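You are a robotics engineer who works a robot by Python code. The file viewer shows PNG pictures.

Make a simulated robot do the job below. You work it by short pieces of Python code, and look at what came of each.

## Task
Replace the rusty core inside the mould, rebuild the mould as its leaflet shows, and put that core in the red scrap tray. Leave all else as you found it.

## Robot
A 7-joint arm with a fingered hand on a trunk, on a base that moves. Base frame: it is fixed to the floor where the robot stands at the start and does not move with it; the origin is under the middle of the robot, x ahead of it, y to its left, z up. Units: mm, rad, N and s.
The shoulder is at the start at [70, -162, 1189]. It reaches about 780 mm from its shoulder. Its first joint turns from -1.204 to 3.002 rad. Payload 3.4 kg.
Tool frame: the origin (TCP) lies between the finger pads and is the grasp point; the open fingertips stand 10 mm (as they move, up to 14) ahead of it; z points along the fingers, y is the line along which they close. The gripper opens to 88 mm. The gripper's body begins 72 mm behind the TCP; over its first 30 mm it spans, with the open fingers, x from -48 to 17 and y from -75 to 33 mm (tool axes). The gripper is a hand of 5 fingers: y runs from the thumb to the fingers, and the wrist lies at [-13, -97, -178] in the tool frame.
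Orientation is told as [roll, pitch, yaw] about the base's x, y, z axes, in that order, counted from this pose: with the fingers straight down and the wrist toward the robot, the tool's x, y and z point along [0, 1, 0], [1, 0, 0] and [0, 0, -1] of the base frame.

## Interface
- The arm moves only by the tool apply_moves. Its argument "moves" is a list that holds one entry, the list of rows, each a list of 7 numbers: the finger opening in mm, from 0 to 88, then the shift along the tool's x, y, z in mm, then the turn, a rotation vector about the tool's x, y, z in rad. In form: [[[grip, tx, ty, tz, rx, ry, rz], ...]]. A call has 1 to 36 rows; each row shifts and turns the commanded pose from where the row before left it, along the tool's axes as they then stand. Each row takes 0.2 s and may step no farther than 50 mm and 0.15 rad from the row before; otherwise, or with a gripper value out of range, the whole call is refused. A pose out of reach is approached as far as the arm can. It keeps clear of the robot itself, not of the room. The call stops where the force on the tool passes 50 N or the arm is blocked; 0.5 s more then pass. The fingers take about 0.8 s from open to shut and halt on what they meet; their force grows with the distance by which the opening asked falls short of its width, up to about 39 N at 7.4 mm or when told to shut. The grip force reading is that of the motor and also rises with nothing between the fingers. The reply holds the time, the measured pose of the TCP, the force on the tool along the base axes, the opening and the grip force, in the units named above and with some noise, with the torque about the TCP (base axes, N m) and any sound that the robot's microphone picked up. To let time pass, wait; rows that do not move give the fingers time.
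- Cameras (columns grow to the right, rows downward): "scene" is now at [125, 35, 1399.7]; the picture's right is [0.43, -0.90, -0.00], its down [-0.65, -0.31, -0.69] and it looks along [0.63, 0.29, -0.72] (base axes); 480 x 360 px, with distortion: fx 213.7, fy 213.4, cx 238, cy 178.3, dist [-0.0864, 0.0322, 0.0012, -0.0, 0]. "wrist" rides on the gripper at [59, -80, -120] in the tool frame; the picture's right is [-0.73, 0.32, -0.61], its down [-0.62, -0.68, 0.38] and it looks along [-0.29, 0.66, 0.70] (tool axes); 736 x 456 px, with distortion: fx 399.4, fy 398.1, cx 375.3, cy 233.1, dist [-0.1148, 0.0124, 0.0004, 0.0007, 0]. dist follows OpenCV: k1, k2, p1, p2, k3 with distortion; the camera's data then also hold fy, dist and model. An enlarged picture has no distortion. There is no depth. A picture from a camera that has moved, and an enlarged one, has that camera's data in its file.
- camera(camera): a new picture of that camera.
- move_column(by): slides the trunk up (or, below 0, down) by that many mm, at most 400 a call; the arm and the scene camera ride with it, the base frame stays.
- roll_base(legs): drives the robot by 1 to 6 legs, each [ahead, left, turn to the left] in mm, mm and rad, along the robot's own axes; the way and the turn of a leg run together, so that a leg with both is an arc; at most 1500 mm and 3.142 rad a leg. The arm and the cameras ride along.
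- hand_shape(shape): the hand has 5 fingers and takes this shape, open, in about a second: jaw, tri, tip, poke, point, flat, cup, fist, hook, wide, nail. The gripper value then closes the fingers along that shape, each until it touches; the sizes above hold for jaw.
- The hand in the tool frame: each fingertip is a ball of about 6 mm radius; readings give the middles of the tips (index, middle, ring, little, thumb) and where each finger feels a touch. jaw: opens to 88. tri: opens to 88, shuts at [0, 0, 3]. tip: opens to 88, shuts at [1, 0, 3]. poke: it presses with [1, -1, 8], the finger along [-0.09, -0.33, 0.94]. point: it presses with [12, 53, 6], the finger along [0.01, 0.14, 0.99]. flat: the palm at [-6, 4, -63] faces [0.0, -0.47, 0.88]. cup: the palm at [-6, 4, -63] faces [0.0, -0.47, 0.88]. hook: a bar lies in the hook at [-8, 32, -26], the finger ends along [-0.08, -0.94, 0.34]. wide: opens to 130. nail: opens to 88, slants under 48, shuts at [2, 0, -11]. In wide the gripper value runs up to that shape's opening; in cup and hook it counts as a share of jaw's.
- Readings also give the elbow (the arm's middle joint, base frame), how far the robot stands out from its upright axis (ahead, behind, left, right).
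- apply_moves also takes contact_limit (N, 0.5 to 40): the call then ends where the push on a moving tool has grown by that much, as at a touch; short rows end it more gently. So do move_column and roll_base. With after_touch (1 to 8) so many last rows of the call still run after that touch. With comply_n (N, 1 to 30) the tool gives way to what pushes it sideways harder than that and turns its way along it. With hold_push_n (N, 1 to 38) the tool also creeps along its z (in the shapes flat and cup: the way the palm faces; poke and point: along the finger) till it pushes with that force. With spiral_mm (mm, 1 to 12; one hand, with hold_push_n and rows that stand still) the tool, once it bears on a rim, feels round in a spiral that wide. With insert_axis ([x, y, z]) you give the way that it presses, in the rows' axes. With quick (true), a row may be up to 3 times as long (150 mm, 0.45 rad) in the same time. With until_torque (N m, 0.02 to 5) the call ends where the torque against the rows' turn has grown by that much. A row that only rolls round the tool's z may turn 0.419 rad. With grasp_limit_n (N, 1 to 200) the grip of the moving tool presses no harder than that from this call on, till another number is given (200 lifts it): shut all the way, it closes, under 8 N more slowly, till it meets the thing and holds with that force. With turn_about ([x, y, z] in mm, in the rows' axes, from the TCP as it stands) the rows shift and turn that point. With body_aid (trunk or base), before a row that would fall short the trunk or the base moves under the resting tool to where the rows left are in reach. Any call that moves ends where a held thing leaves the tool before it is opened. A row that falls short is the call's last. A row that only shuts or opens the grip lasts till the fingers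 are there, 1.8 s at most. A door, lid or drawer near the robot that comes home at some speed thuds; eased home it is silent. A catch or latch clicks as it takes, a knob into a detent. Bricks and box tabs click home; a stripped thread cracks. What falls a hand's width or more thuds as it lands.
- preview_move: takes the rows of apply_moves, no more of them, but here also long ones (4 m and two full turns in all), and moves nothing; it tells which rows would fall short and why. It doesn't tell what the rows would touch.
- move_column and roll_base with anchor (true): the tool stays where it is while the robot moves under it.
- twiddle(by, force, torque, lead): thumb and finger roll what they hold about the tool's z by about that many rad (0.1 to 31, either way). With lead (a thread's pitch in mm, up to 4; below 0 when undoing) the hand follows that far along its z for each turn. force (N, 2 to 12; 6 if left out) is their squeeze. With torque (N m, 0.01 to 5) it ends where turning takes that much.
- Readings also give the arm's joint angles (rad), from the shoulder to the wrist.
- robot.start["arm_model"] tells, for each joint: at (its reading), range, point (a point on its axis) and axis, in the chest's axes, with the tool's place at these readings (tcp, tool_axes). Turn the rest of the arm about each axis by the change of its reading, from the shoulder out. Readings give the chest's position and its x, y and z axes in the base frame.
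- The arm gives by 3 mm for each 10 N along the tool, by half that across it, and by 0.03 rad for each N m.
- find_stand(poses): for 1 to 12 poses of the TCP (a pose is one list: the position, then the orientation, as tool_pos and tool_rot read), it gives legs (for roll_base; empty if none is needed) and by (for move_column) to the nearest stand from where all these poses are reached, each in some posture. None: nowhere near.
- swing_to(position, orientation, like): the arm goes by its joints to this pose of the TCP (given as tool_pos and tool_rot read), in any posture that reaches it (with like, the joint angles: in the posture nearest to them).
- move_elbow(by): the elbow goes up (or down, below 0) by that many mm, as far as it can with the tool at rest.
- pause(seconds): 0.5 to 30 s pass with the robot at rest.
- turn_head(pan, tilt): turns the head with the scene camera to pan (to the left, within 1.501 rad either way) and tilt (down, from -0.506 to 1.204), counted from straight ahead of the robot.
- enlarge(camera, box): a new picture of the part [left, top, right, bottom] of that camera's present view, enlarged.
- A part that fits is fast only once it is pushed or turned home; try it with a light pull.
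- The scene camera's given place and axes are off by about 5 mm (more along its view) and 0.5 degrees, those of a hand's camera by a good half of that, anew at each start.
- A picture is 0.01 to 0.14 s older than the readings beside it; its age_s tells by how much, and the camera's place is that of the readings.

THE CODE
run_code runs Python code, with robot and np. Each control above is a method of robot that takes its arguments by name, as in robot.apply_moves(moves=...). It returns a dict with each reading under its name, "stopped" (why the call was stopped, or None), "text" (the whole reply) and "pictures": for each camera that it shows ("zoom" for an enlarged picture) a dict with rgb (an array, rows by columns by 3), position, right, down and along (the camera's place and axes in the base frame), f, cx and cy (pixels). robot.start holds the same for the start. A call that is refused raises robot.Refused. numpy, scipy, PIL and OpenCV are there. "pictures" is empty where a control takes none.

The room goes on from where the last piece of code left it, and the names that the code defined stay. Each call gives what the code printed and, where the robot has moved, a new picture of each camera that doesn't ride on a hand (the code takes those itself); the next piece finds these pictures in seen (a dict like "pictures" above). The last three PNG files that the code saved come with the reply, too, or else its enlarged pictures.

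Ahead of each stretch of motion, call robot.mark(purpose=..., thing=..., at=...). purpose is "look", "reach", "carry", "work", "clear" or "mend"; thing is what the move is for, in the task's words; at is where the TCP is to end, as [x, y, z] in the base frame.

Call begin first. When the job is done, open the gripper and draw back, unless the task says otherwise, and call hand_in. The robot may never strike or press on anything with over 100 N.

Request:
begin()

```text
The code runs in /workdir/runs/start0.
time_s: 0.0
tool_pos: [215.6, 168.6, 1158.3]
tool_rot: [0.0, 0.0, 0.003]
contact_force: [0.2, 0.6, 0.0]
torque: [-0.01, 0.0, 0.03]
width: 87.7
gripper_force: 0.0
shape: jaw
fingertips: [[5.3, 49.1, 1.8], [-9.0, 50.7, 2.4], [-22.7, 50.0, 0.5], [-36.3, 48.2, -16.5], [0.2, -49.5, 1.3]]
joint angles: [2.627, -0.232, -1.459, 2.021, -1.204, 1.41, -0.895]
elbow: [212.9, -62.0, 1443.4]
trunk travel left (down, up): [-675.0, 265.0]
robot x, y, heading: [-0.2, -2.0, 0.001]
stands out: [282.0, 261.0, 261.0, 261.0]
chest position: [0.1, -0.5, 1188.6]
chest axes: [[1.0, 0.0, 0.0], [0.0, 1.0, 0.0002], [0.0, -0.0002, 1.0]]
head pan, tilt: [0.44, 0.805]
at 0 s; pictures: scene
```

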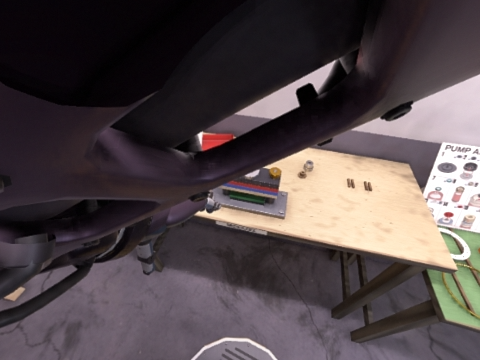

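```python
from PIL import Image
import json
print(robot.start.keys())
print({k:v for k,v in robot.start.items() if k not in ('pictures','text')})
r=robot.camera(camera='wrist')
p=r['pictures']['wrist']
print({k:v for k,v in p.items() if k!='rgb'})
Image.fromarray(p['rgb']).save('w0.png')
r=robot.enlarge(camera='scene',box=[180,120,340,240])
Image.fromarray(r['pictures']['zoom']['rgb']).save('z0.png')
print({k:v for k,v in r['pictures']['zoom'].items() if k!='rgb'})
r=robot.enlarge(camera='scene',box=[320,120,480,240])
Image.fromarray(r['pictures']['zoom']['rgb']).save('z1.png')
```

```text
dict_keys(['stopped', 'text', 'time_s', 'tool_pos', 'tool_rot', 'contact_force', 'torque', 'width', 'gripper_force', 'shape', 'fingertips', 'joint angles', 'elbow', 'trunk travel left (down, up)', 'robot x, y, heading', 'stands out', 'chest position', 'chest axes', 'head pan, tilt', 'pictures', 'arm_model'])
{'stopped': None, 'time_s': 0.0, 'tool_pos': [215.6, 168.6, 1158.3], 'tool_rot': [0.0, 0.0, 0.003], 'contact_force': [0.2, 0.6, 0.0], 'torque': [-0.01, 0.0, 0.03], 'width': 87.7, 'gripper_force': 0.0, 'shape': 'jaw', 'fingertips': [[5.3, 49.1, 1.8], [-9.0, 50.7, 2.4], [-22.7, 50.0, 0.5], [-36.3, 48.2, -16.5], [0.2, -49.5, 1.3]], 'joint angles': [2.627, -0.232, -1.459, 2.021, -1.204, 1.41, -0.895], 'elbow': [212.9, -62.0, 1443.4], 'trunk travel left (down, up)': [-675.0, 265.0], 'robot x, y, heading': [-0.2, -2.0, 0.001], 'stands out': [282.0, 261.0, 261.0, 261.0], 'chest position': [0.1, -0.5, 1188.6], 'chest axes': [[1.0, 0.0, 0.0], [0.0, 1.0, 0.0002], [0.0, -0.0002, 1.0]], 'head pan, tilt': [0.44, 0.805], 'arm_model': {'at': [2.62655, -0.23178, -1.45927, 2.02144, -1.20428, 1.40988, -0.8957], 'range': [[-1.15192, 2.96706], [-0.40143, 2.56563], [-2.56563, 2.56563], [0.03491, 2.51327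], [-2.86234, 2.86234], [-1.41372, 1.41372], [-3.00197, 3.00197]], 'point': [[70.0, -94.9, 0.0], [70.0, -161.4, 0.0], [114.4, -140.1, 78.5], [212.1, -62.8, 257.6], [188.7, 19.5, 235.9], [118.2, 156.2, 147.4], [151.2, 156.3, 103.4]], 'axis': [[0.0, -1.0, 0.0002], [0.8702, -0.0001, -0.4926], [0.4794, 0.2299, 0.8469], [-0.8523, -0.1082, 0.5118], [-0.3972, 0.7705, -0.4986], [-0.6232, -0.6253, -0.4698], [0.6014, 0.0009, -0.799]], 'slides': [False, False, False, False, False, False, False], 'tcp': [214.9, 169.0, -30.5], 'tool_axes': [[-0.0009, 1.0, 0.0004], [1.0, 0.0009, -0.0005], [-0.0005, 0.0004, -1.0]]}}
{'position': array([ 135.3,  228.7, 1277.4]), 'right': array([ 0.3243, -0.7264,  0.606 ]), 'down': array([-0.6814, -0.6237, -0.383 ]), 'along': array([ 0.6561, -0.2888, -0.6972]), 'f': 399.4, 'cx': 375.3, 'cy': 233.1, 'fy': 398.1, 'dist': array([-0.1148,  0.0124,  0.0004,  0.0007,  0.    ]), 'model': 'radial', 'age_s': 0.097}
{'position': array([ 125. ,   35. , 1399.7]), 'right': array([ 4.256e-01, -9.049e-01, -2.000e-04]), 'down': array([-0.6525, -0.3067, -0.6929]), 'along': array([ 0.627,  0.295, -0.721]), 'f': 621.7, 'cx': 173.2, 'cy': 174.3, 'age_s': 0.109}
at 0 s; pictures: w0.png, z0.png, z1.png
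```

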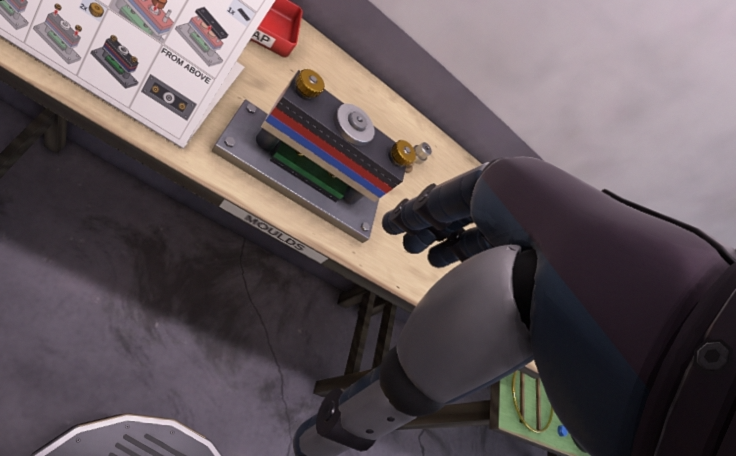

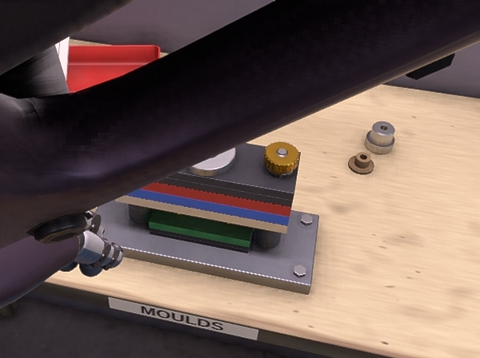

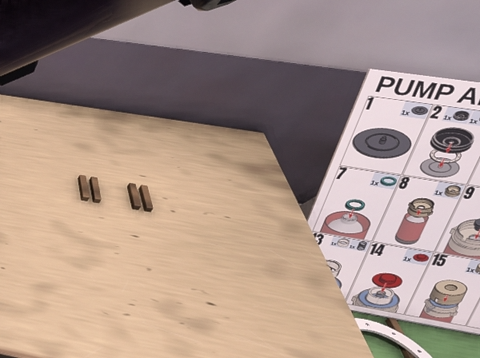

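```python
def zoom(cam,box,name,scale=None):
    r=robot.enlarge(camera=cam,box=box)
    p=r['pictures']['zoom']
    im=Image.fromarray(p['rgb'])
    if scale: im=im.resize((int(im.width*scale),int(im.height*scale)),Image.LANCZOS)
    im.save(name)
    return p
zA=zoom('wrist',[0,0,280,170],'z0.png',1.5)
zB=zoom('wrist',[200,50,460,250],'z1.png',1.5)
zC=zoom('wrist',[0,0,140,90],'z2.png',1.5)
print(zA['rgb'].shape,zB['rgb'].shape)
```

```text
(454, 736, 3) (454, 736, 3)
at 0 s; pictures: z0.png, z1.png, z2.png
```

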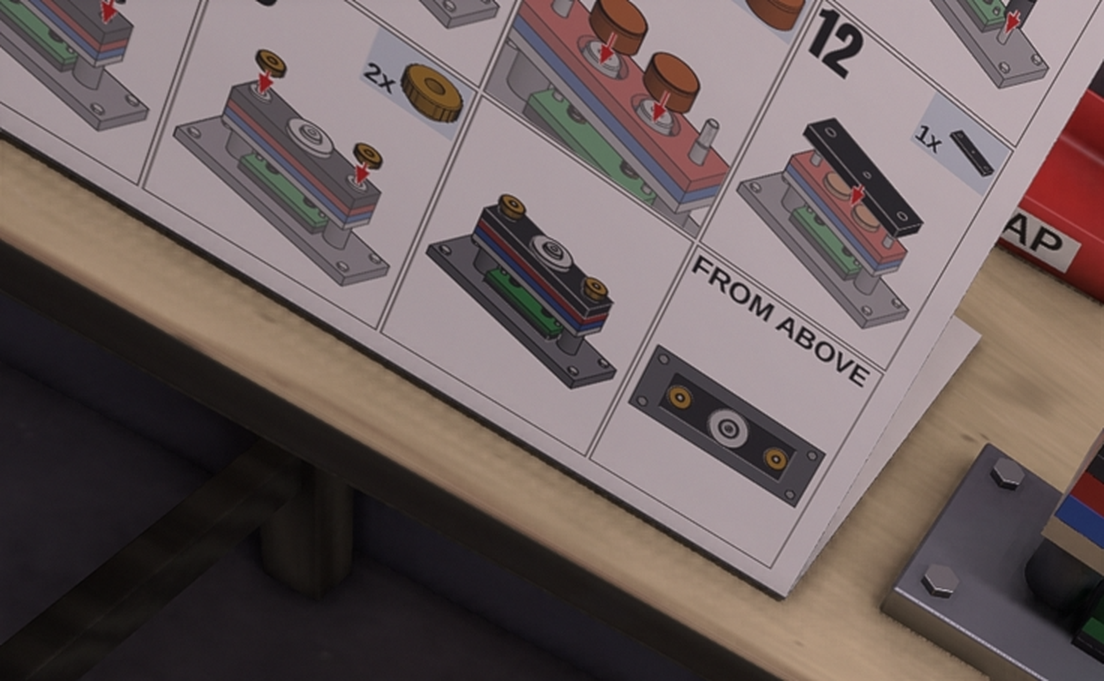

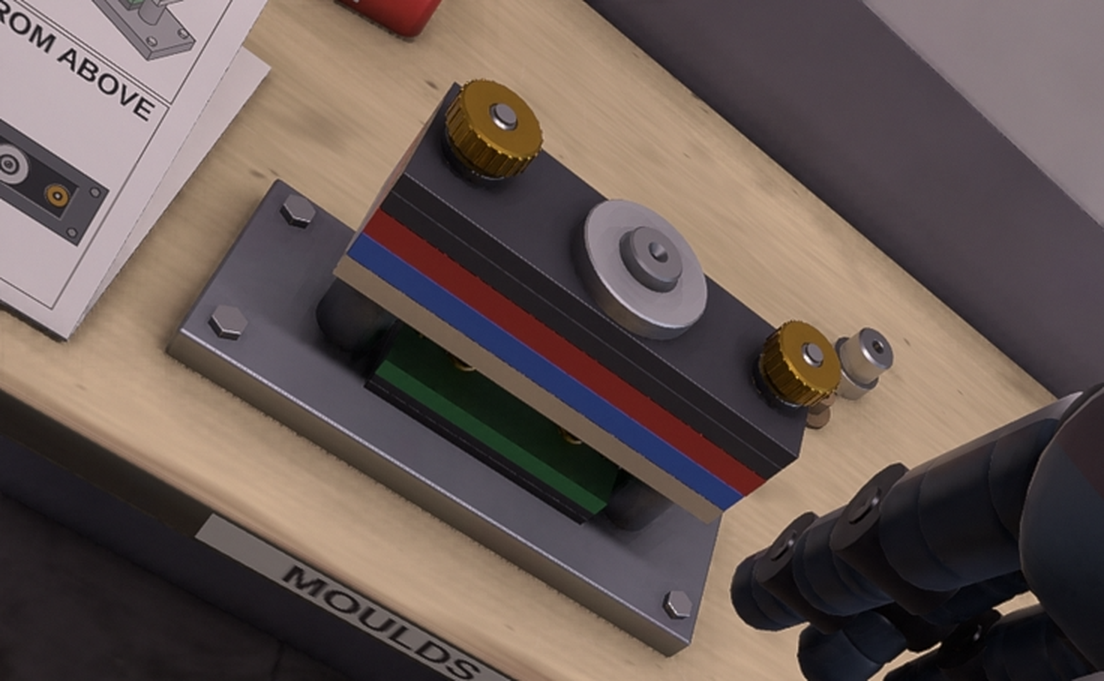

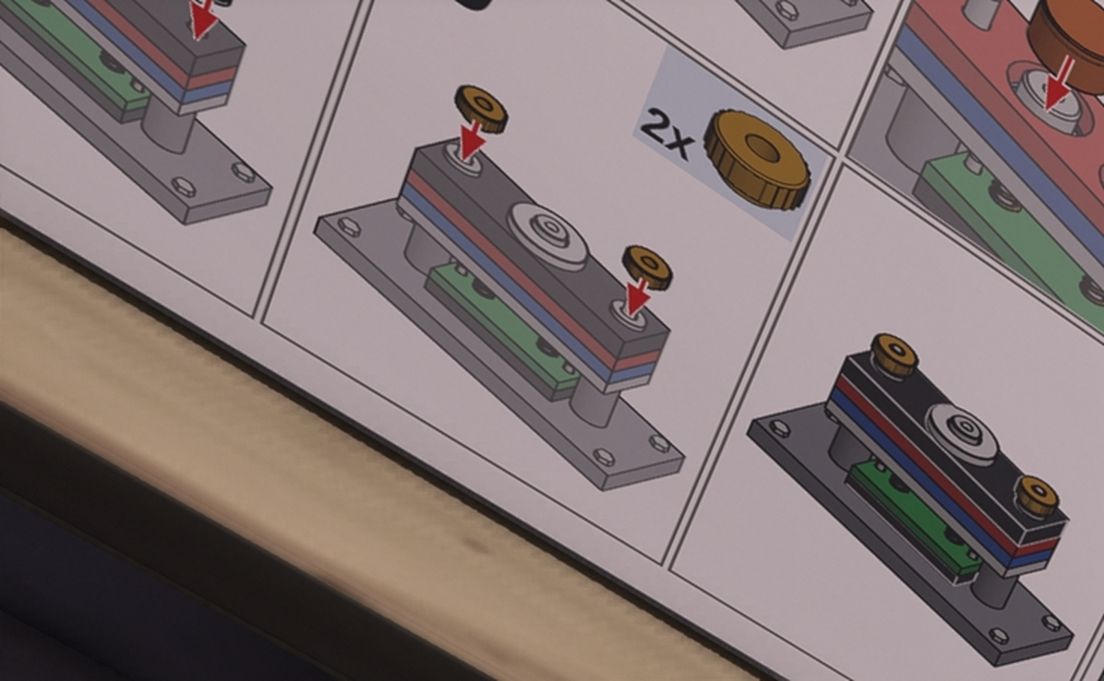

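```python
import cv2
from scipy.spatial.transform import Rotation as Rot
np.set_printoptions(precision=2,suppress=True,linewidth=150)
def ray(p,u,v):
    fy=p.get('fy',p['f'])
    if 'dist' in p and p['dist'] is not None:
        K=np.array([[p['f'],0,p['cx']],[0,fy,p['cy']],[0,0,1.]])
        x,y=cv2.undistortPointsIter(np.array([[[u,v]]],float),K,np.array(p['dist'],float),None,None,(3,50,1e-9))[0,0]
    else:
        x=(u-p['cx'])/p['f'];y=(v-p['cy'])/fy
    d=x*np.array(p['right'])+y*np.array(p['down'])+np.array(p['along'])
    return np.array(p['position'],float),d/np.linalg.norm(d)
def proj(p,P):
    P=np.atleast_2d(P)-np.array(p['position'])
    x=P@p['right'];y=P@p['down'];z=P@p['along']
    x=x/z;y=y/z
    if 'dist' in p and p['dist'] is not None:
        k1,k2,p1,p2,k3=p['dist'];r2=x*x+y*y
        s=1+k1*r2+k2*r2*r2+k3*r2**3
        x,y=x*s+2*p1*x*y+p2*(r2+2*x*x),y*s+p1*(r2+2*y*y)+2*p2*x*y
    return np.c_[x*p['f']+p['cx'],y*p.get('fy',p['f'])+p['cy']]
def onz(p,u,v,z):
    o,d=ray(p,u,v);return o+d*(z-o[2])/d[2]
def tri(*obs):
    A=np.zeros((3,3));b=np.zeros(3);rs=[]
    for p,u,v in obs:
        o,d=ray(p,u,v);M=np.eye(3)-np.outer(d,d);A+=M;b+=M@o;rs.append((o,M))
    P=np.linalg.solve(A,b)
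    return P,[round(float(np.linalg.norm(M@(P-o))),1) for o,M in rs]
zS=zoom('scene',[220,150,300,210],'z0.png',2)
zS2=zoom('scene',[260,170,320,230],'z1.png',2)
print(robot.start['pictures'].keys())
w0=p
```

```text
dict_keys(['scene', 'wrist'])
at 0 s; pictures: z0.png, z1.png
```

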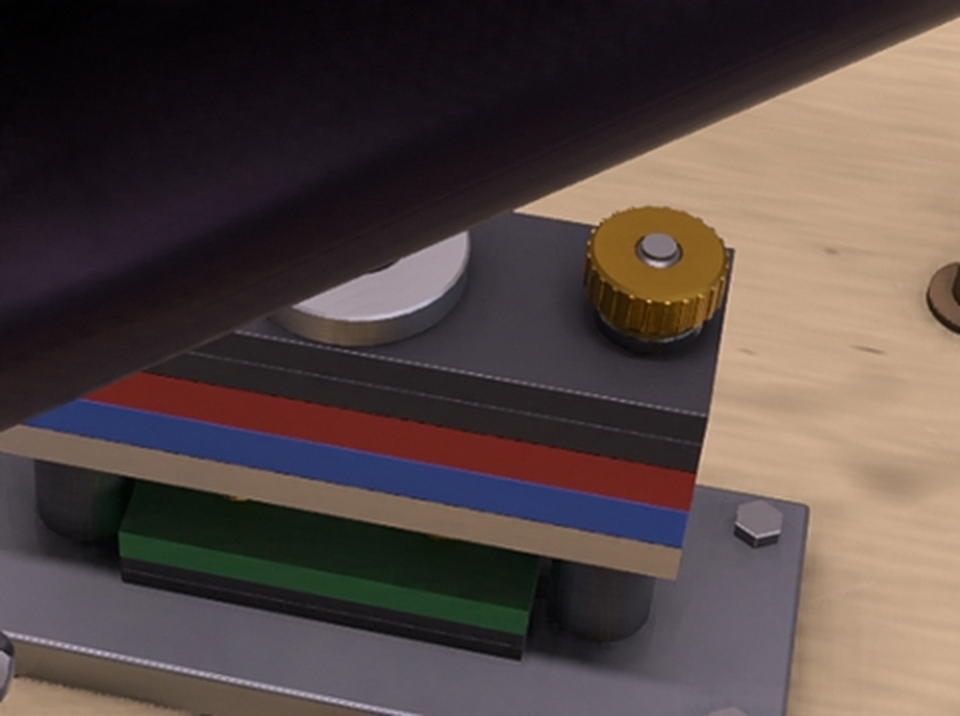

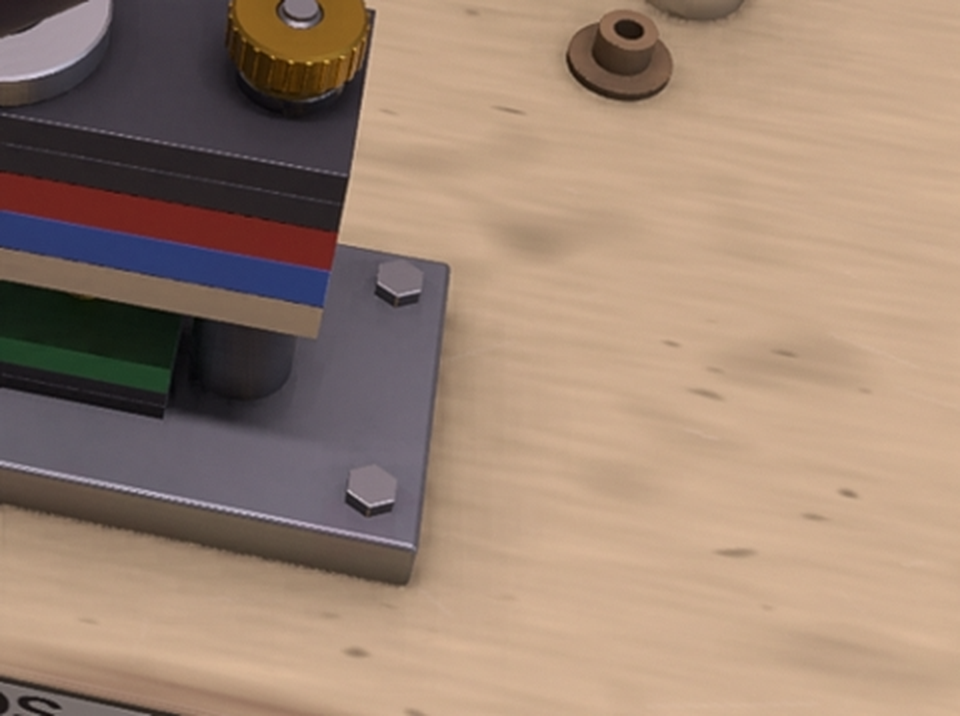

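```python
print('stud R',tri((zS,658/2,246/2),(zB,813/1.5,353/1.5)))
print('bolt FR',tri((zS2,371/2,484/2),(zB,679/1.5,602/1.5)))
print('base corner bottom',tri((zS2,409/2,584/2),(zB,670/1.5,656/1.5)))
print('top plate corner',tri((zS,703/2,413/2),(zB,799/1.5,455/1.5)))
s0=robot.start['pictures']['scene']
for n,(u,v) in dict(tl=(408,163),fr=(457,270),fl=(200,217),bar1=(351,184),bar2=(368,186),core=(308,167),bush=(302,175),tray=(218,140)).items():
    print(n,onz(s0,u,v,930))
```

```text
stud R (array([547.34, 121.23, 994.28]), [0.2, 0.2])
bolt FR (array([521.33,  76.4 , 865.5 ]), [0.2, 0.2])
base corner bottom (array([512.25,  59.96, 843.05]), [0.5, 0.5])
top plate corner (array([521.9 ,  99.35, 973.08]), [0.1, 0.1])
tl [ 849.36 -270.88  930.  ]
fr [ 484.78 -340.23  930.  ]
fl [364.54 257.23 930.  ]
bar1 [658.09 -93.75 930.  ]
bar2 [ 672.19 -143.14  930.  ]
core [676.27  43.38 930.  ]
bush [631.41  52.67 930.  ]
tray [680.21 378.   930.  ]
at 0 s; pictures: none, as the robot has not moved
```

```python
for n,(u,v) in dict(tl=(408,163),fr=(457,270),fl=(200,217),bar1=(351,184),bar2=(368,186),core=(308,167),bush=(302,175),tray=(218,140)).items():
    print(n,onz(s0,u,v,843))
print('studL',onz(zB,505/1.5,115/1.5,994.3))
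print('ring c',onz(zB,657/1.5,251/1.5,995))
for u,v in [(405,175),(456,83),(799,455)]: print('top',onz(zB,u/1.5,v/1.5,973))
for u,v in [(297,207),(228,318),(679,602)]: print('bolt',onz(zB,u/1.5,v/1.5,865.5))
print('leaflet corner',onz(zA,783/1.5,598/1.5,843),onz(zA,0/1.5,137/1.5,843),onz(zA,980/1.5,335/1.5,843))
print('tray',onz(w0,288,57,843),onz(w0,250,37,843))
print('edge',onz(w0,0,65,843),onz(w0,220,198,843),onz(w0,410,305,843))
am=robot.start['arm_model']
```

```text
tl [ 983.54 -327.54  843.  ]
fr [ 551.42 -409.74  843.  ]
fl [408.9 298.4 843. ]
bar1 [ 756.83 -117.59  843.  ]
bar2 [ 773.54 -176.13  843.  ]
core [778.38  44.94 843.  ]
bush [725.2   55.94 843.  ]
tray [783.05 441.53 843.  ]
studL [520.88 260.73 994.3 ]
ring c [523.92 192.37 995.  ]
top [487.45 271.73 973.  ]
top [543.48 282.41 973.  ]
top [522.2   99.33 973.  ]
bolt [550.78 306.69 865.5 ]
bolt [480.59 293.24 865.5 ]
bolt [521.64  76.42 865.5 ]
leaflet corner [441.53 329.16 843.  ] [396.2  567.39 843.  ] [630.06 363.16 843.  ]
tray [724.22 333.68 843.  ] [694.91 396.52 843.  ]
edge [371.01 530.51 843.  ] [418.52 255.35 843.  ] [476.58 -54.46 843.  ]
at 0 s; pictures: none, as the robot has not moved
```

```python
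from scipy.optimize import least_squares
R0=np.array([[0,1,0],[1,0,0],[0,0,-1.]]).T
def Rof(rpy): return Rot.from_euler('xyz',rpy).as_matrix()@R0
def rpyof(R): return Rot.from_matrix(R@R0.T).as_euler('xyz')
AT=np.array(am['at']);PT=np.array(am['point']);AX=np.array(am['axis']);AX/=np.linalg.norm(AX,axis=1)[:,None];RG=np.array(am['range'])
def fk(q):
    R=np.eye(3);t=np.zeros(3);pts=[]
    for i in range(7):
        pts.append(R@PT[i]+t)
        Ri=Rot.from_rotvec(AX[i]*(q[i]-AT[i])).as_matrix()
        t=t+R@(PT[i]-Ri@PT[i]);R=R@Ri
    return R@np.array(am['tcp'])+t,R@np.array(am['tool_axes']).T,np.array(pts)
def ik(P,R,q0,w=0.3):
    mid=RG.mean(1);half=(RG[:,1]-RG[:,0])/2
    def f(q):
        p,Rq,_=fk(q)
        return np.r_[(p-P),200*Rot.from_matrix(Rq@R.T).as_rotvec(),w*((q-mid)/half)**3*3]
    s=least_squares(f,np.clip(q0,RG[:,0]+1e-3,RG[:,1]-1e-3),bounds=(RG[:,0],RG[:,1]))
    return s.x,np.linalg.norm(s.fun[:6])
TH=0.187
U=np.array([np.cos(TH),np.sin(TH),0]);V=np.array([-np.sin(TH),np.cos(TH),0]);Z=np.array([0,0,1.])
def T(u,v,z): return u*U+v*V+z*Z
def uvz(P): P=np.asarray(P);return np.array([P@U,P@V,P[2]])
tg=dict(nutR=(560,18,990,0),nutL=(560,159,990,0),hi=(560,88,1080,0),core=(773,-100,860,0),tray=(790,240,900,0.4),lay1=(520,-150,850,0),lay2=(620,-300,850,0),bars=(725,-285,860,0))
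for (ru,rv,cz) in [(150,100,1189),(170,100,1260),(170,130,1260),(170,100,1320)]:
    print(ru,rv,cz)
    for n,(u,v,z,yaw) in tg.items():
        q,e=ik(np.array([u-ru,v-rv,z-cz]),Rof([0,0,yaw]),np.array([1,0.8,-0.5,1.5,0,0.3,0]))
        print('  ',n,q,round(e,1),fk(q)[2][3])
```

```text
150 100 1189
   nutR [ 2.08  0.61 -2.25  2.44  0.88 -1.21  2.  ] 0.0 [ 311.41 -319.79  113.57]
   nutL [ 2.12  0.04 -2.16  2.17  1.13 -1.15  2.25] 0.0 [ 342.06 -151.42  148.83]
   hi [ 2.36  0.37 -2.11  2.3   1.33 -1.12  1.95] 0.0 [ 289.05 -249.99  201.09]
   core [ 1.19  0.71 -1.47  1.34  0.84 -0.88  0.86] 0.0 [ 305.92 -341.67  -90.06]
   tray [ 1.32 -0.17 -1.49  0.65  0.99 -0.87  0.57] 0.0 [360.82 -80.76 -72.01]
   lay1 [ 0.55  1.37 -1.19  2.34  0.34 -1.01  1.31] 0.0 [ 125.17 -458.82  -69.06]
   lay2 [ 0.56  1.35 -0.94  1.68  1.03 -0.63  0.49] 0.0 [ 132.19 -457.82  -67.36]
   bars [ 0.97  1.05 -1.17  1.26  1.17 -0.73  0.26] 0.0 [ 223.38 -415.46  -90.51]
170 100 1260
   nutR [ 1.83  0.56 -2.32  2.45  0.6  -1.32  2.16] 0.0 [ 337.83 -309.     52.42]
   nutL [ 1.92 -0.03 -2.25  2.17  0.92 -1.24  2.42] 0.0 [ 365.49 -129.17   88.96]
   hi [ 2.21  0.27 -2.22  2.41  1.06 -1.16  2.25] 0.0 [ 323.91 -222.35  167.58]
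   core [ 0.96  0.67 -1.31  1.28  0.67 -0.81  0.85] 0.0 [ 286.29 -331.99 -142.77]
   tray [ 1.16 -0.18 -1.44  0.63  0.81 -0.79  0.6 ] 0.0 [ 344.97  -77.31 -116.55]
   lay1 [ 0.16  1.24 -0.98  2.2   0.1  -0.92  1.33] 0.0 [ 105.24 -446.48 -117.29]
   lay2 [ 0.34  1.25 -0.85  1.57  0.88 -0.49  0.53] 0.0 [ 126.59 -448.04 -104.4 ]
   bars [ 0.73  0.97 -1.    1.18  1.08 -0.63  0.22] 0.0 [ 211.1  -403.27 -133.61]
170 130 1260
   nutR [ 1.76  0.76 -2.25  2.48  0.55 -1.33  1.98] 0.0 [ 308.78 -357.58   27.61]
   nutL [ 1.92  0.06 -2.29  2.25  0.85 -1.25  2.43] 0.0 [ 367.12 -158.14   89.3 ]
   hi [ 2.2   0.4  -2.24  2.46  1.   -1.18  2.19] 0.0 [ 317.49 -260.46  158.76]
   core [ 0.93  0.71 -1.26  1.25  0.72 -0.78  0.75] 0.0 [ 277.07 -343.13 -142.69]
   tray [ 1.15 -0.05 -1.46  0.8   0.79 -0.82  0.65] 0.0 [ 352.  -116.7 -121.4]
   lay1 [ 0.11  1.32 -0.94  2.15  0.12 -0.8   1.34] 0.0 [  98.15 -455.03  -96.22]
   lay2 [ 0.32  1.26 -0.82  1.47  1.08 -0.45  0.31] 0.0 [ 124.91 -449.01 -102.64]
   bars [ 0.72  0.96 -0.93  1.07  1.22 -0.63  0.01] 0.0 [ 211.63 -401.77 -135.75]
170 100 1320
   nutR [ 1.54  0.62 -2.23  2.34  0.41 -1.38  2.06] 0.0 [ 334.51 -321.35  -26.7 ]
   nutL [-0.14 -0.4  -0.53  2.09 -0.64 -1.41  0.21] 15.5 [  54.55  -27.58 -279.49]
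   hi [ 2.02  0.22 -2.3   2.38  0.84 -1.23  2.36] 0.0 [ 354.27 -208.04  115.26]
   core [ 0.79  0.54 -1.12  1.05  0.58 -0.7   0.7 ] 0.0 [ 277.21 -297.94 -186.23]
   tray [ 1.07 -0.36 -1.4   0.2   0.88 -0.54  0.38] 8.2 [ 317.53  -27.59 -130.71]
   lay1 [ 0.03  1.09 -0.89  1.99  0.   -0.81  1.27] 0.0 [  92.6  -424.75 -162.48]
   lay2 [ 0.28  1.09 -0.82  1.37  0.88 -0.41  0.4 ] 0.0 [ 133.75 -426.16 -148.67]
   bars [ 0.62  0.8  -0.81  0.94  1.1  -0.56 -0.03] 0.0 [ 219.81 -368.27 -176.14]
at 0 s; pictures: none, as the robot has not moved
```

```python
S={}
def upd(r,show=True):
    S.update({k:v for k,v in r.items() if k not in('pictures',)})
    if show:
        print('t',r.get('time_s'),'stop:',r.get('stopped'),'| uvz',uvz(r['tool_pos']),'rot',np.round(np.array(r['tool_rot'])-[0,0,TH],3).tolist(),'F',r.get('contact_force'),'Tq',r.get('torque'),'w',r.get('width'),'gf',r.get('gripper_force'))
        std=('time_s','tool_pos','tool_rot','contact_force','torque','width','gripper_force','shape','fingertips','joint angles','elbow','trunk travel','robot x','stands out','chest','head pan')
        for l in r['text'].split('\n'):
            if not l.startswith(std) and l.strip(): print('   >',l)
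    return r
upd(robot.start,False)
def cur(): return np.array(S['tool_pos'],float),Rof(S['tool_rot'])
def rows_to(way,grip=None,step=40,rstep=0.12,start=None,ease=False):
    """way: list of (P,R,grip[,step]) ; returns rows in tool axes"""
    P,R=start if start is not None else cur()
    g=S.get('gcmd',88) if grip is None else grip
    rows=[]
    for w in way:
        P1=np.array(w[0],float);R1=R if w[1] is None else w[1];g1=g if w[2] is None else w[2]
        st=w[3] if len(w)>3 else step
        rv=Rot.from_matrix(R.T@R1).as_rotvec()
        n=max(1,int(np.ceil(max(np.linalg.norm(P1-P)/st,np.linalg.norm(rv)/rstep)-1e-6)))
        d=(P1-P)/n;Rc=R
        for i in range(n):
            rows.append([float(g+(g1-g)*(i+1)/n)]+[float(x) for x in Rc.T@d]+[float(x) for x in rv/n])
            Rc=Rc@Rot.from_rotvec(rv/n).as_matrix()
        P,R,g=P1,R1,g1
    return rows
def go(way,show=True,extra=[],**kw):
    rk={k:kw.pop(k) for k in ('grip','step','rstep','start') if k in kw}
    rows=rows_to(way,**rk)+extra
    r=robot.apply_moves(moves=[rows],**kw);S['gcmd']=rows[-1][0]
    return upd(r,show)
def RT(yaw=0,pitch=0,roll=0): return Rof([roll,pitch,TH+yaw])
S['gcmd']=88
robot.mark(purpose='reach',thing='right nut of the mould',at=T(560,18,1070).tolist())
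tgt=T(115,130,0)
r=upd(robot.roll_base(legs=[[float(tgt[0]),float(tgt[1]),TH]]))
print(r['robot x, y, heading'],r['chest position'])
rows=rows_to([(T(545,18,1075),RT(),60)])
print(robot.preview_move(moves=[rows])['text'])
```

```text
t 1.9 stop: None | uvz [ 319.6  310.5 1157.1] rot [-0.002, 0.002, 0.007] F [0.3, 0.3, -0.2] Tq [0.0, -0.01, 0.0] w 87.7 gf 0.0
[79.0, 156.5, 0.193] [77.0, 156.2, 1189.8]
every row is in reach
fingertips at the last pose, as now bent (base frame): [[578.0, 133.0, 1074.0], [581.0, 119.0, 1073.0], [584.0, 106.0, 1076.0], [584.0, 92.0, 1092.0], [481.0, 109.0, 1075.0]]
at 2 s; pictures: scene
```

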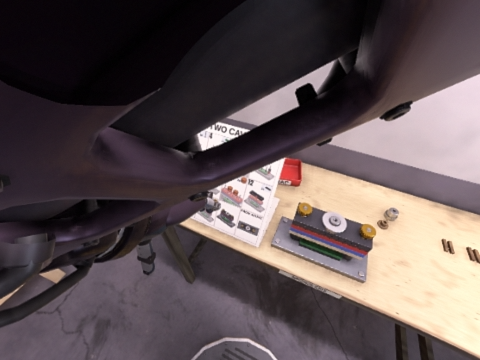

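```python
def cam(c,name=None,scale=None):
    p=robot.camera(camera=c)['pictures'][c]
    if name:
        im=Image.fromarray(p['rgb'])
        if scale: im=im.resize((int(im.width*scale),int(im.height*scale)),Image.LANCZOS)
        im.save(name)
    return p
w1=cam('wrist','w0.png')
s1=cam('scene')
zM1=zoom('scene',[265,185,405,290],'z0.png',2)
```

```text
at 2 s; pictures: w0.png, z0.png
```

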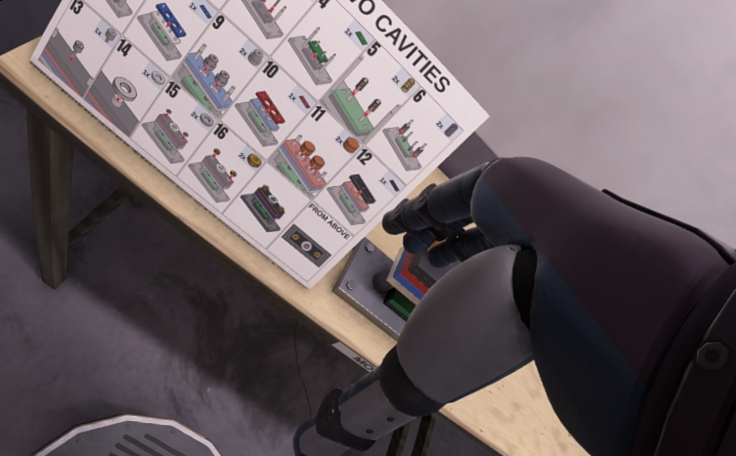

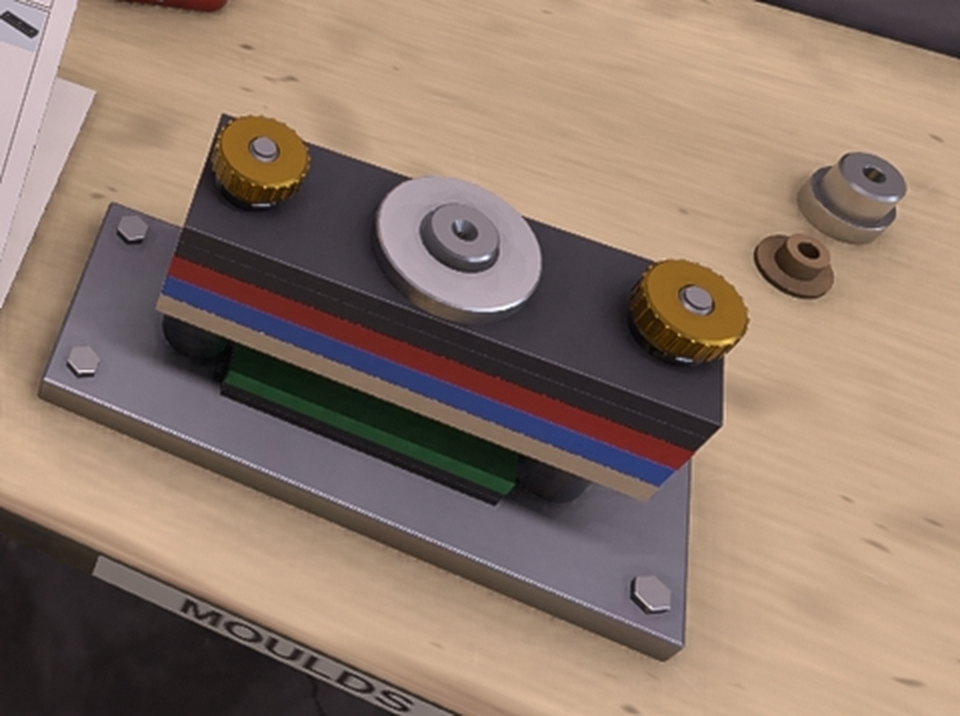

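```python
def zrot(box,name,ang=0,scale=1.5,c='wrist'):
    p=robot.enlarge(camera=c,box=box)['pictures']['zoom']
    im=Image.fromarray(p['rgb']);im=im.resize((int(im.width*scale),int(im.height*scale)),Image.LANCZOS)
    if ang: im=im.rotate(ang,Image.BICUBIC,expand=True)
    im.save(name);return p
zrot([20,10,210,140],'z0.png')
zrot([130,0,310,130],'z1.png')
zrot([220,80,400,230],'z2.png');
```

```text
at 2 s; pictures: z0.png, z1.png, z2.png
```

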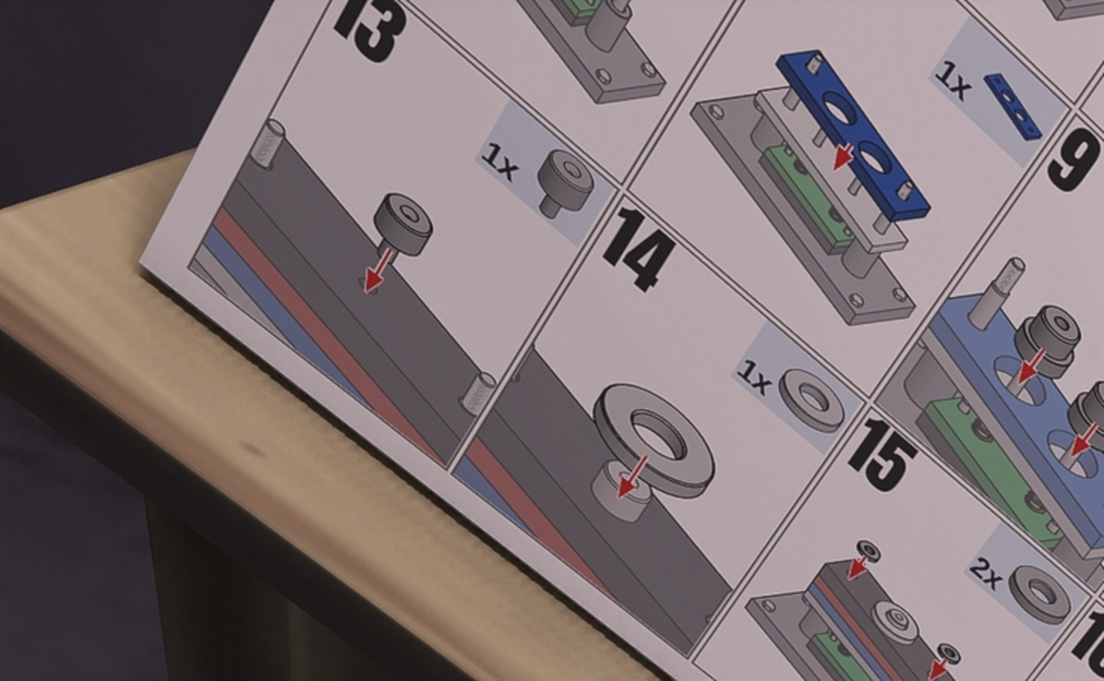

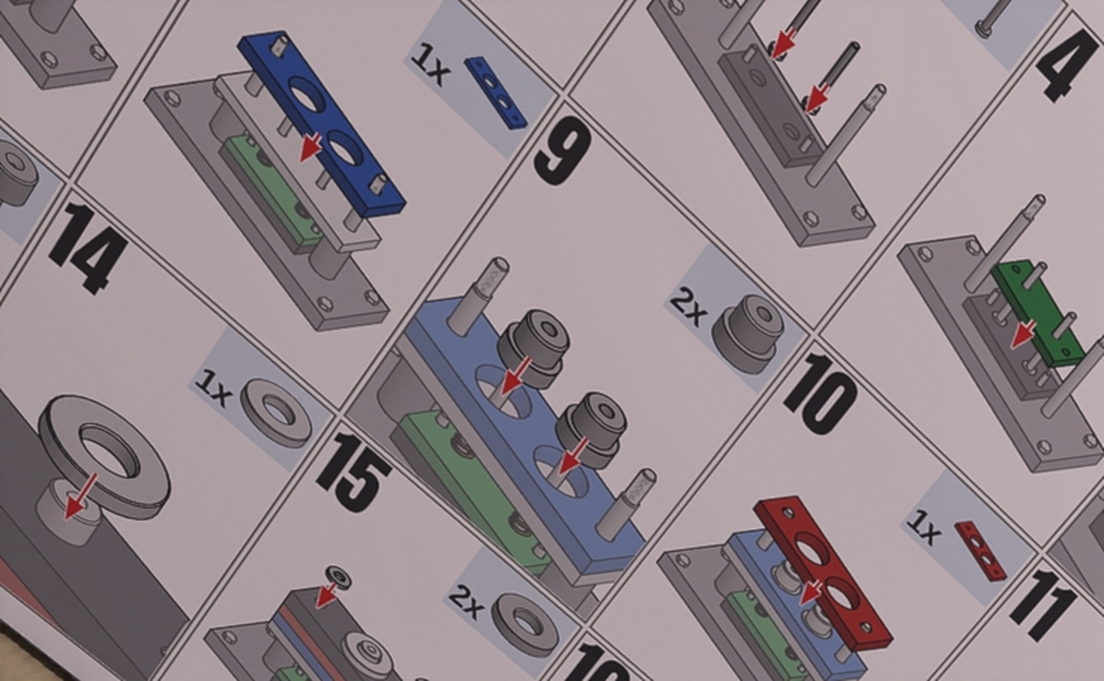

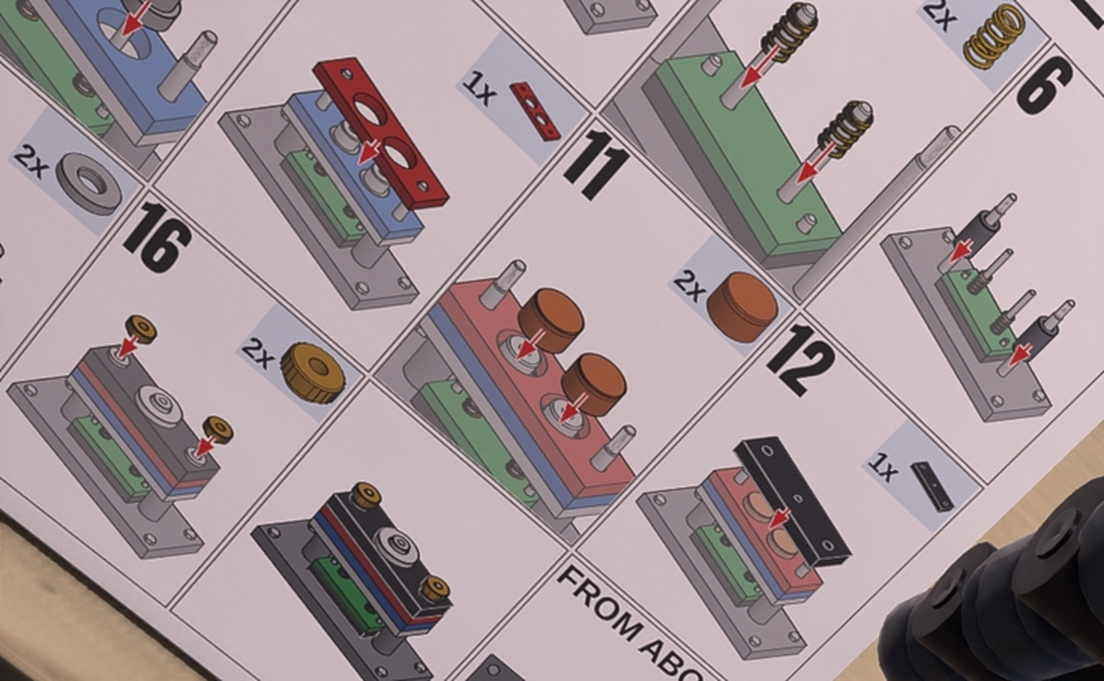

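```python
print('studR',uvz(tri((zS,658/2,246/2),(zB,813/1.5,353/1.5),(zM1,697/2,297/2))[0]),tri((zS,658/2,246/2),(zB,813/1.5,353/1.5),(zM1,697/2,297/2))[1])
P,e=tri((zB,505/1.5,115/1.5),(zM1,263/2,147/2));print('studL',uvz(P),e)
P,e=tri((zB,657/1.5,251/1.5),(zM1,464/2,229/2));print('sprue',uvz(P),e)
P,e=tri((zB,879/1.5,347/1.5),(zM1,873/2,174/2));print('core',uvz(P),e)
r=upd(robot.hand_shape(shape='tip'));print(r['fingertips'])
r=go([(T(520,90,1090),RT(),70),(T(560,18,1035),RT(),56)],step=45)
print(r['joint angles'],r['elbow'],r['fingertips'])
w2=cam('wrist','w0.png')
```

```text
studR [564.29  16.92 991.92] [1.0, 1.4, 1.7]
studL [564.65 160.21 991.43] [1.3, 1.3]
sprue [567.18  87.9  982.78] [1.0, 1.0]
core [ 765.11 -100.54  875.9 ] [2.3, 2.3]
t 2.8 stop: None | uvz [ 317.35  309.39 1158.1 ] rot [-0.002, 0.0, 0.007] F [0.5, 0.1, 0.7] Tq [0.02, -0.02, -0.01] w 86.0 gf 0.0
[[0.9, 48.5, 1.9], [-8.2, -2.9, -36.6], [-20.9, -5.5, -42.0], [-30.6, -7.1, -46.9], [0.2, -49.5, 1.3]]
t 5.9 stop: None | uvz [ 560.81   17.95 1034.  ] rot [0.005, 0.0, 0.002] F [0.5, 0.3, 0.0] Tq [0.01, -0.03, 0.02] w 57.0 gf 0.1
   > joints allow a turn about the tool's z of: [1.745, -0.873]
[2.182, 0.785, -2.217, 2.288, -2.07, 1.101, -1.504] [412.7, -151.9, 1309.1] [[0.5, 34.4, 2.9], [-7.6, -3.0, -39.8], [-21.0, -5.7, -45.6], [-30.7, -7.0, -51.6], [0.1, -34.9, 2.8]]
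at 6 s; pictures: scene, w0.png
```

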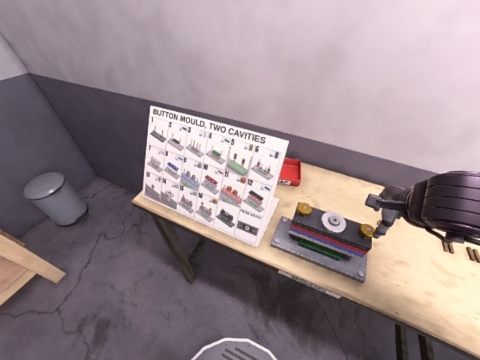

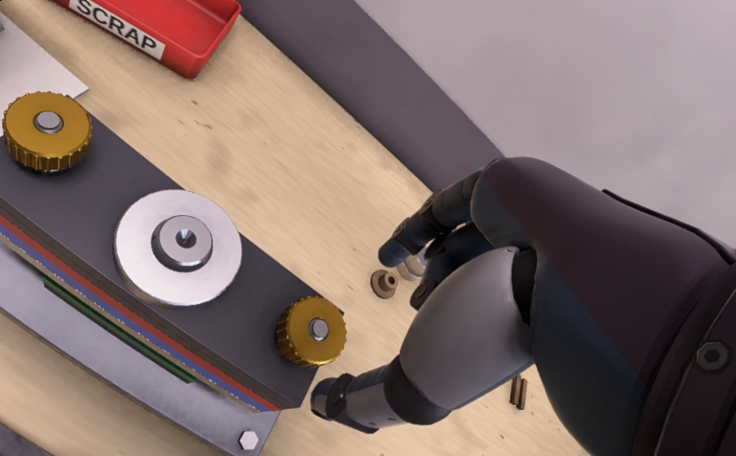

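```python
zoom('scene',[135,95,295,250],'z0.png',2)
zoom('scene',[170,155,250,215],'z1.png',2)
zoom('scene',[215,160,285,215],'z2.png',2);
```

```text
at 6 s; pictures: z0.png, z1.png, z2.png
```

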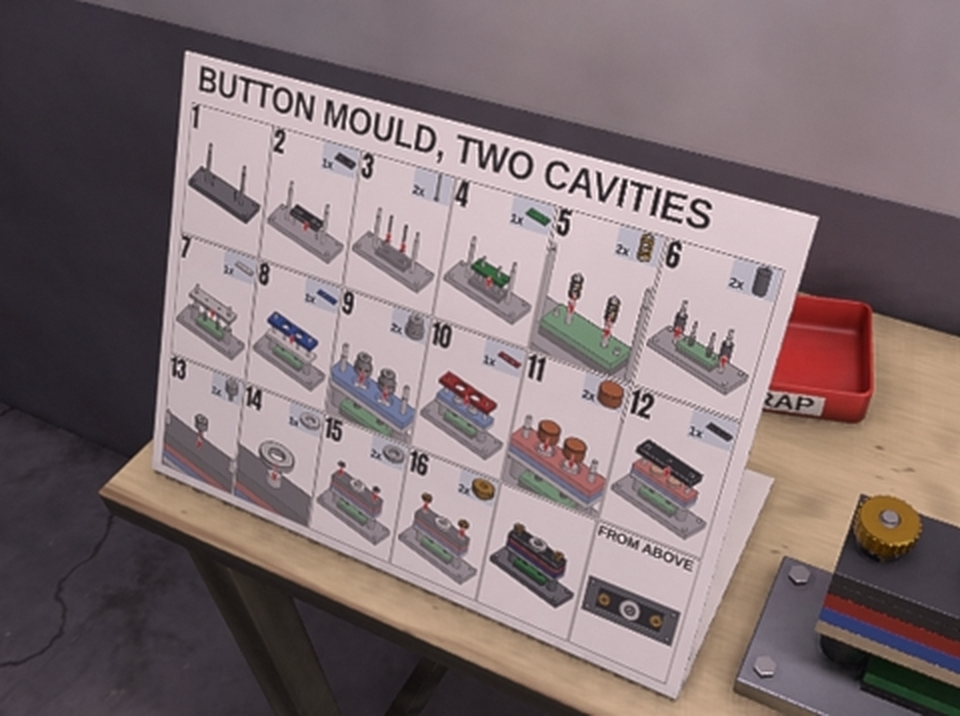

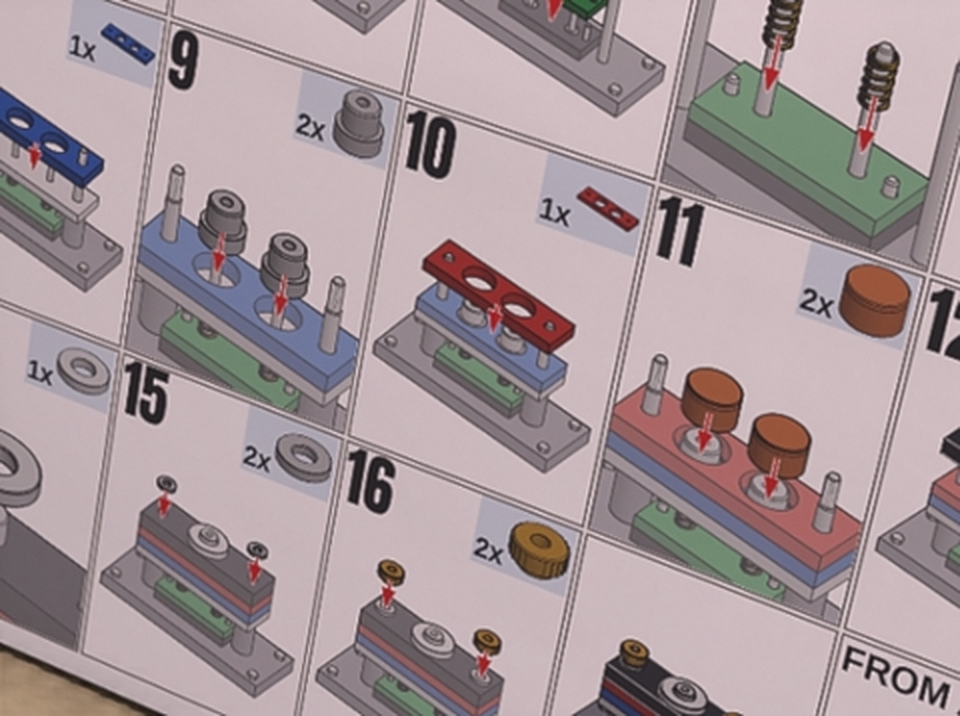

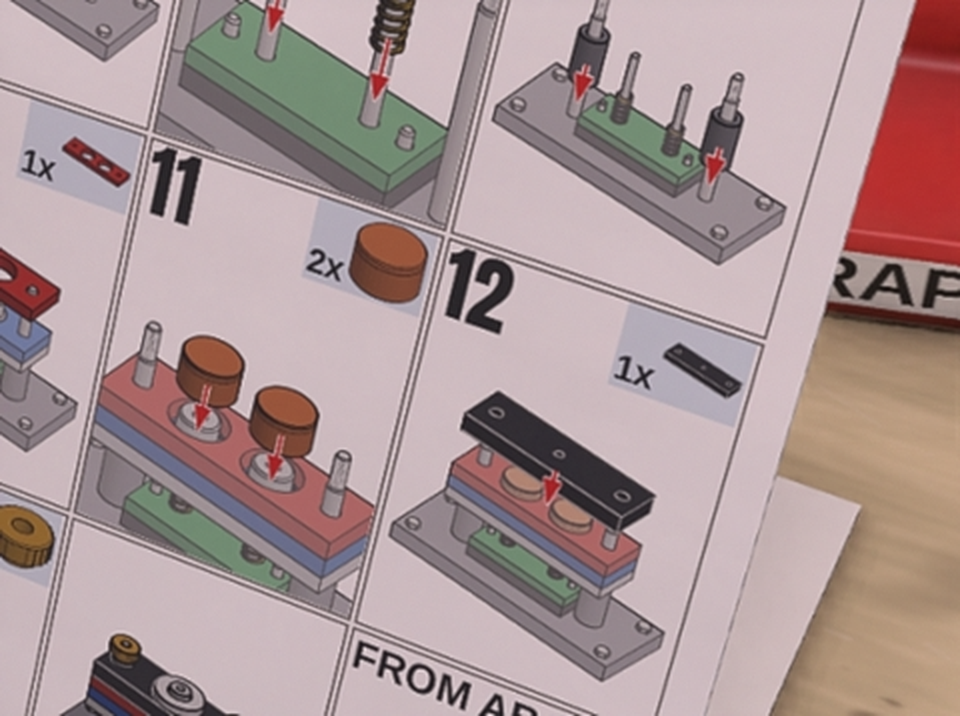

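```python
zN=zoom('wrist',[250,285,380,385],'z0.png',1.5)
zNs=zoom('scene',[335,195,415,255],'z1.png',2)
zBar=zoom('wrist',[455,350,585,430],'z2.png',1.5)
```

```text
at 6 s; pictures: z0.png, z1.png, z2.png
```

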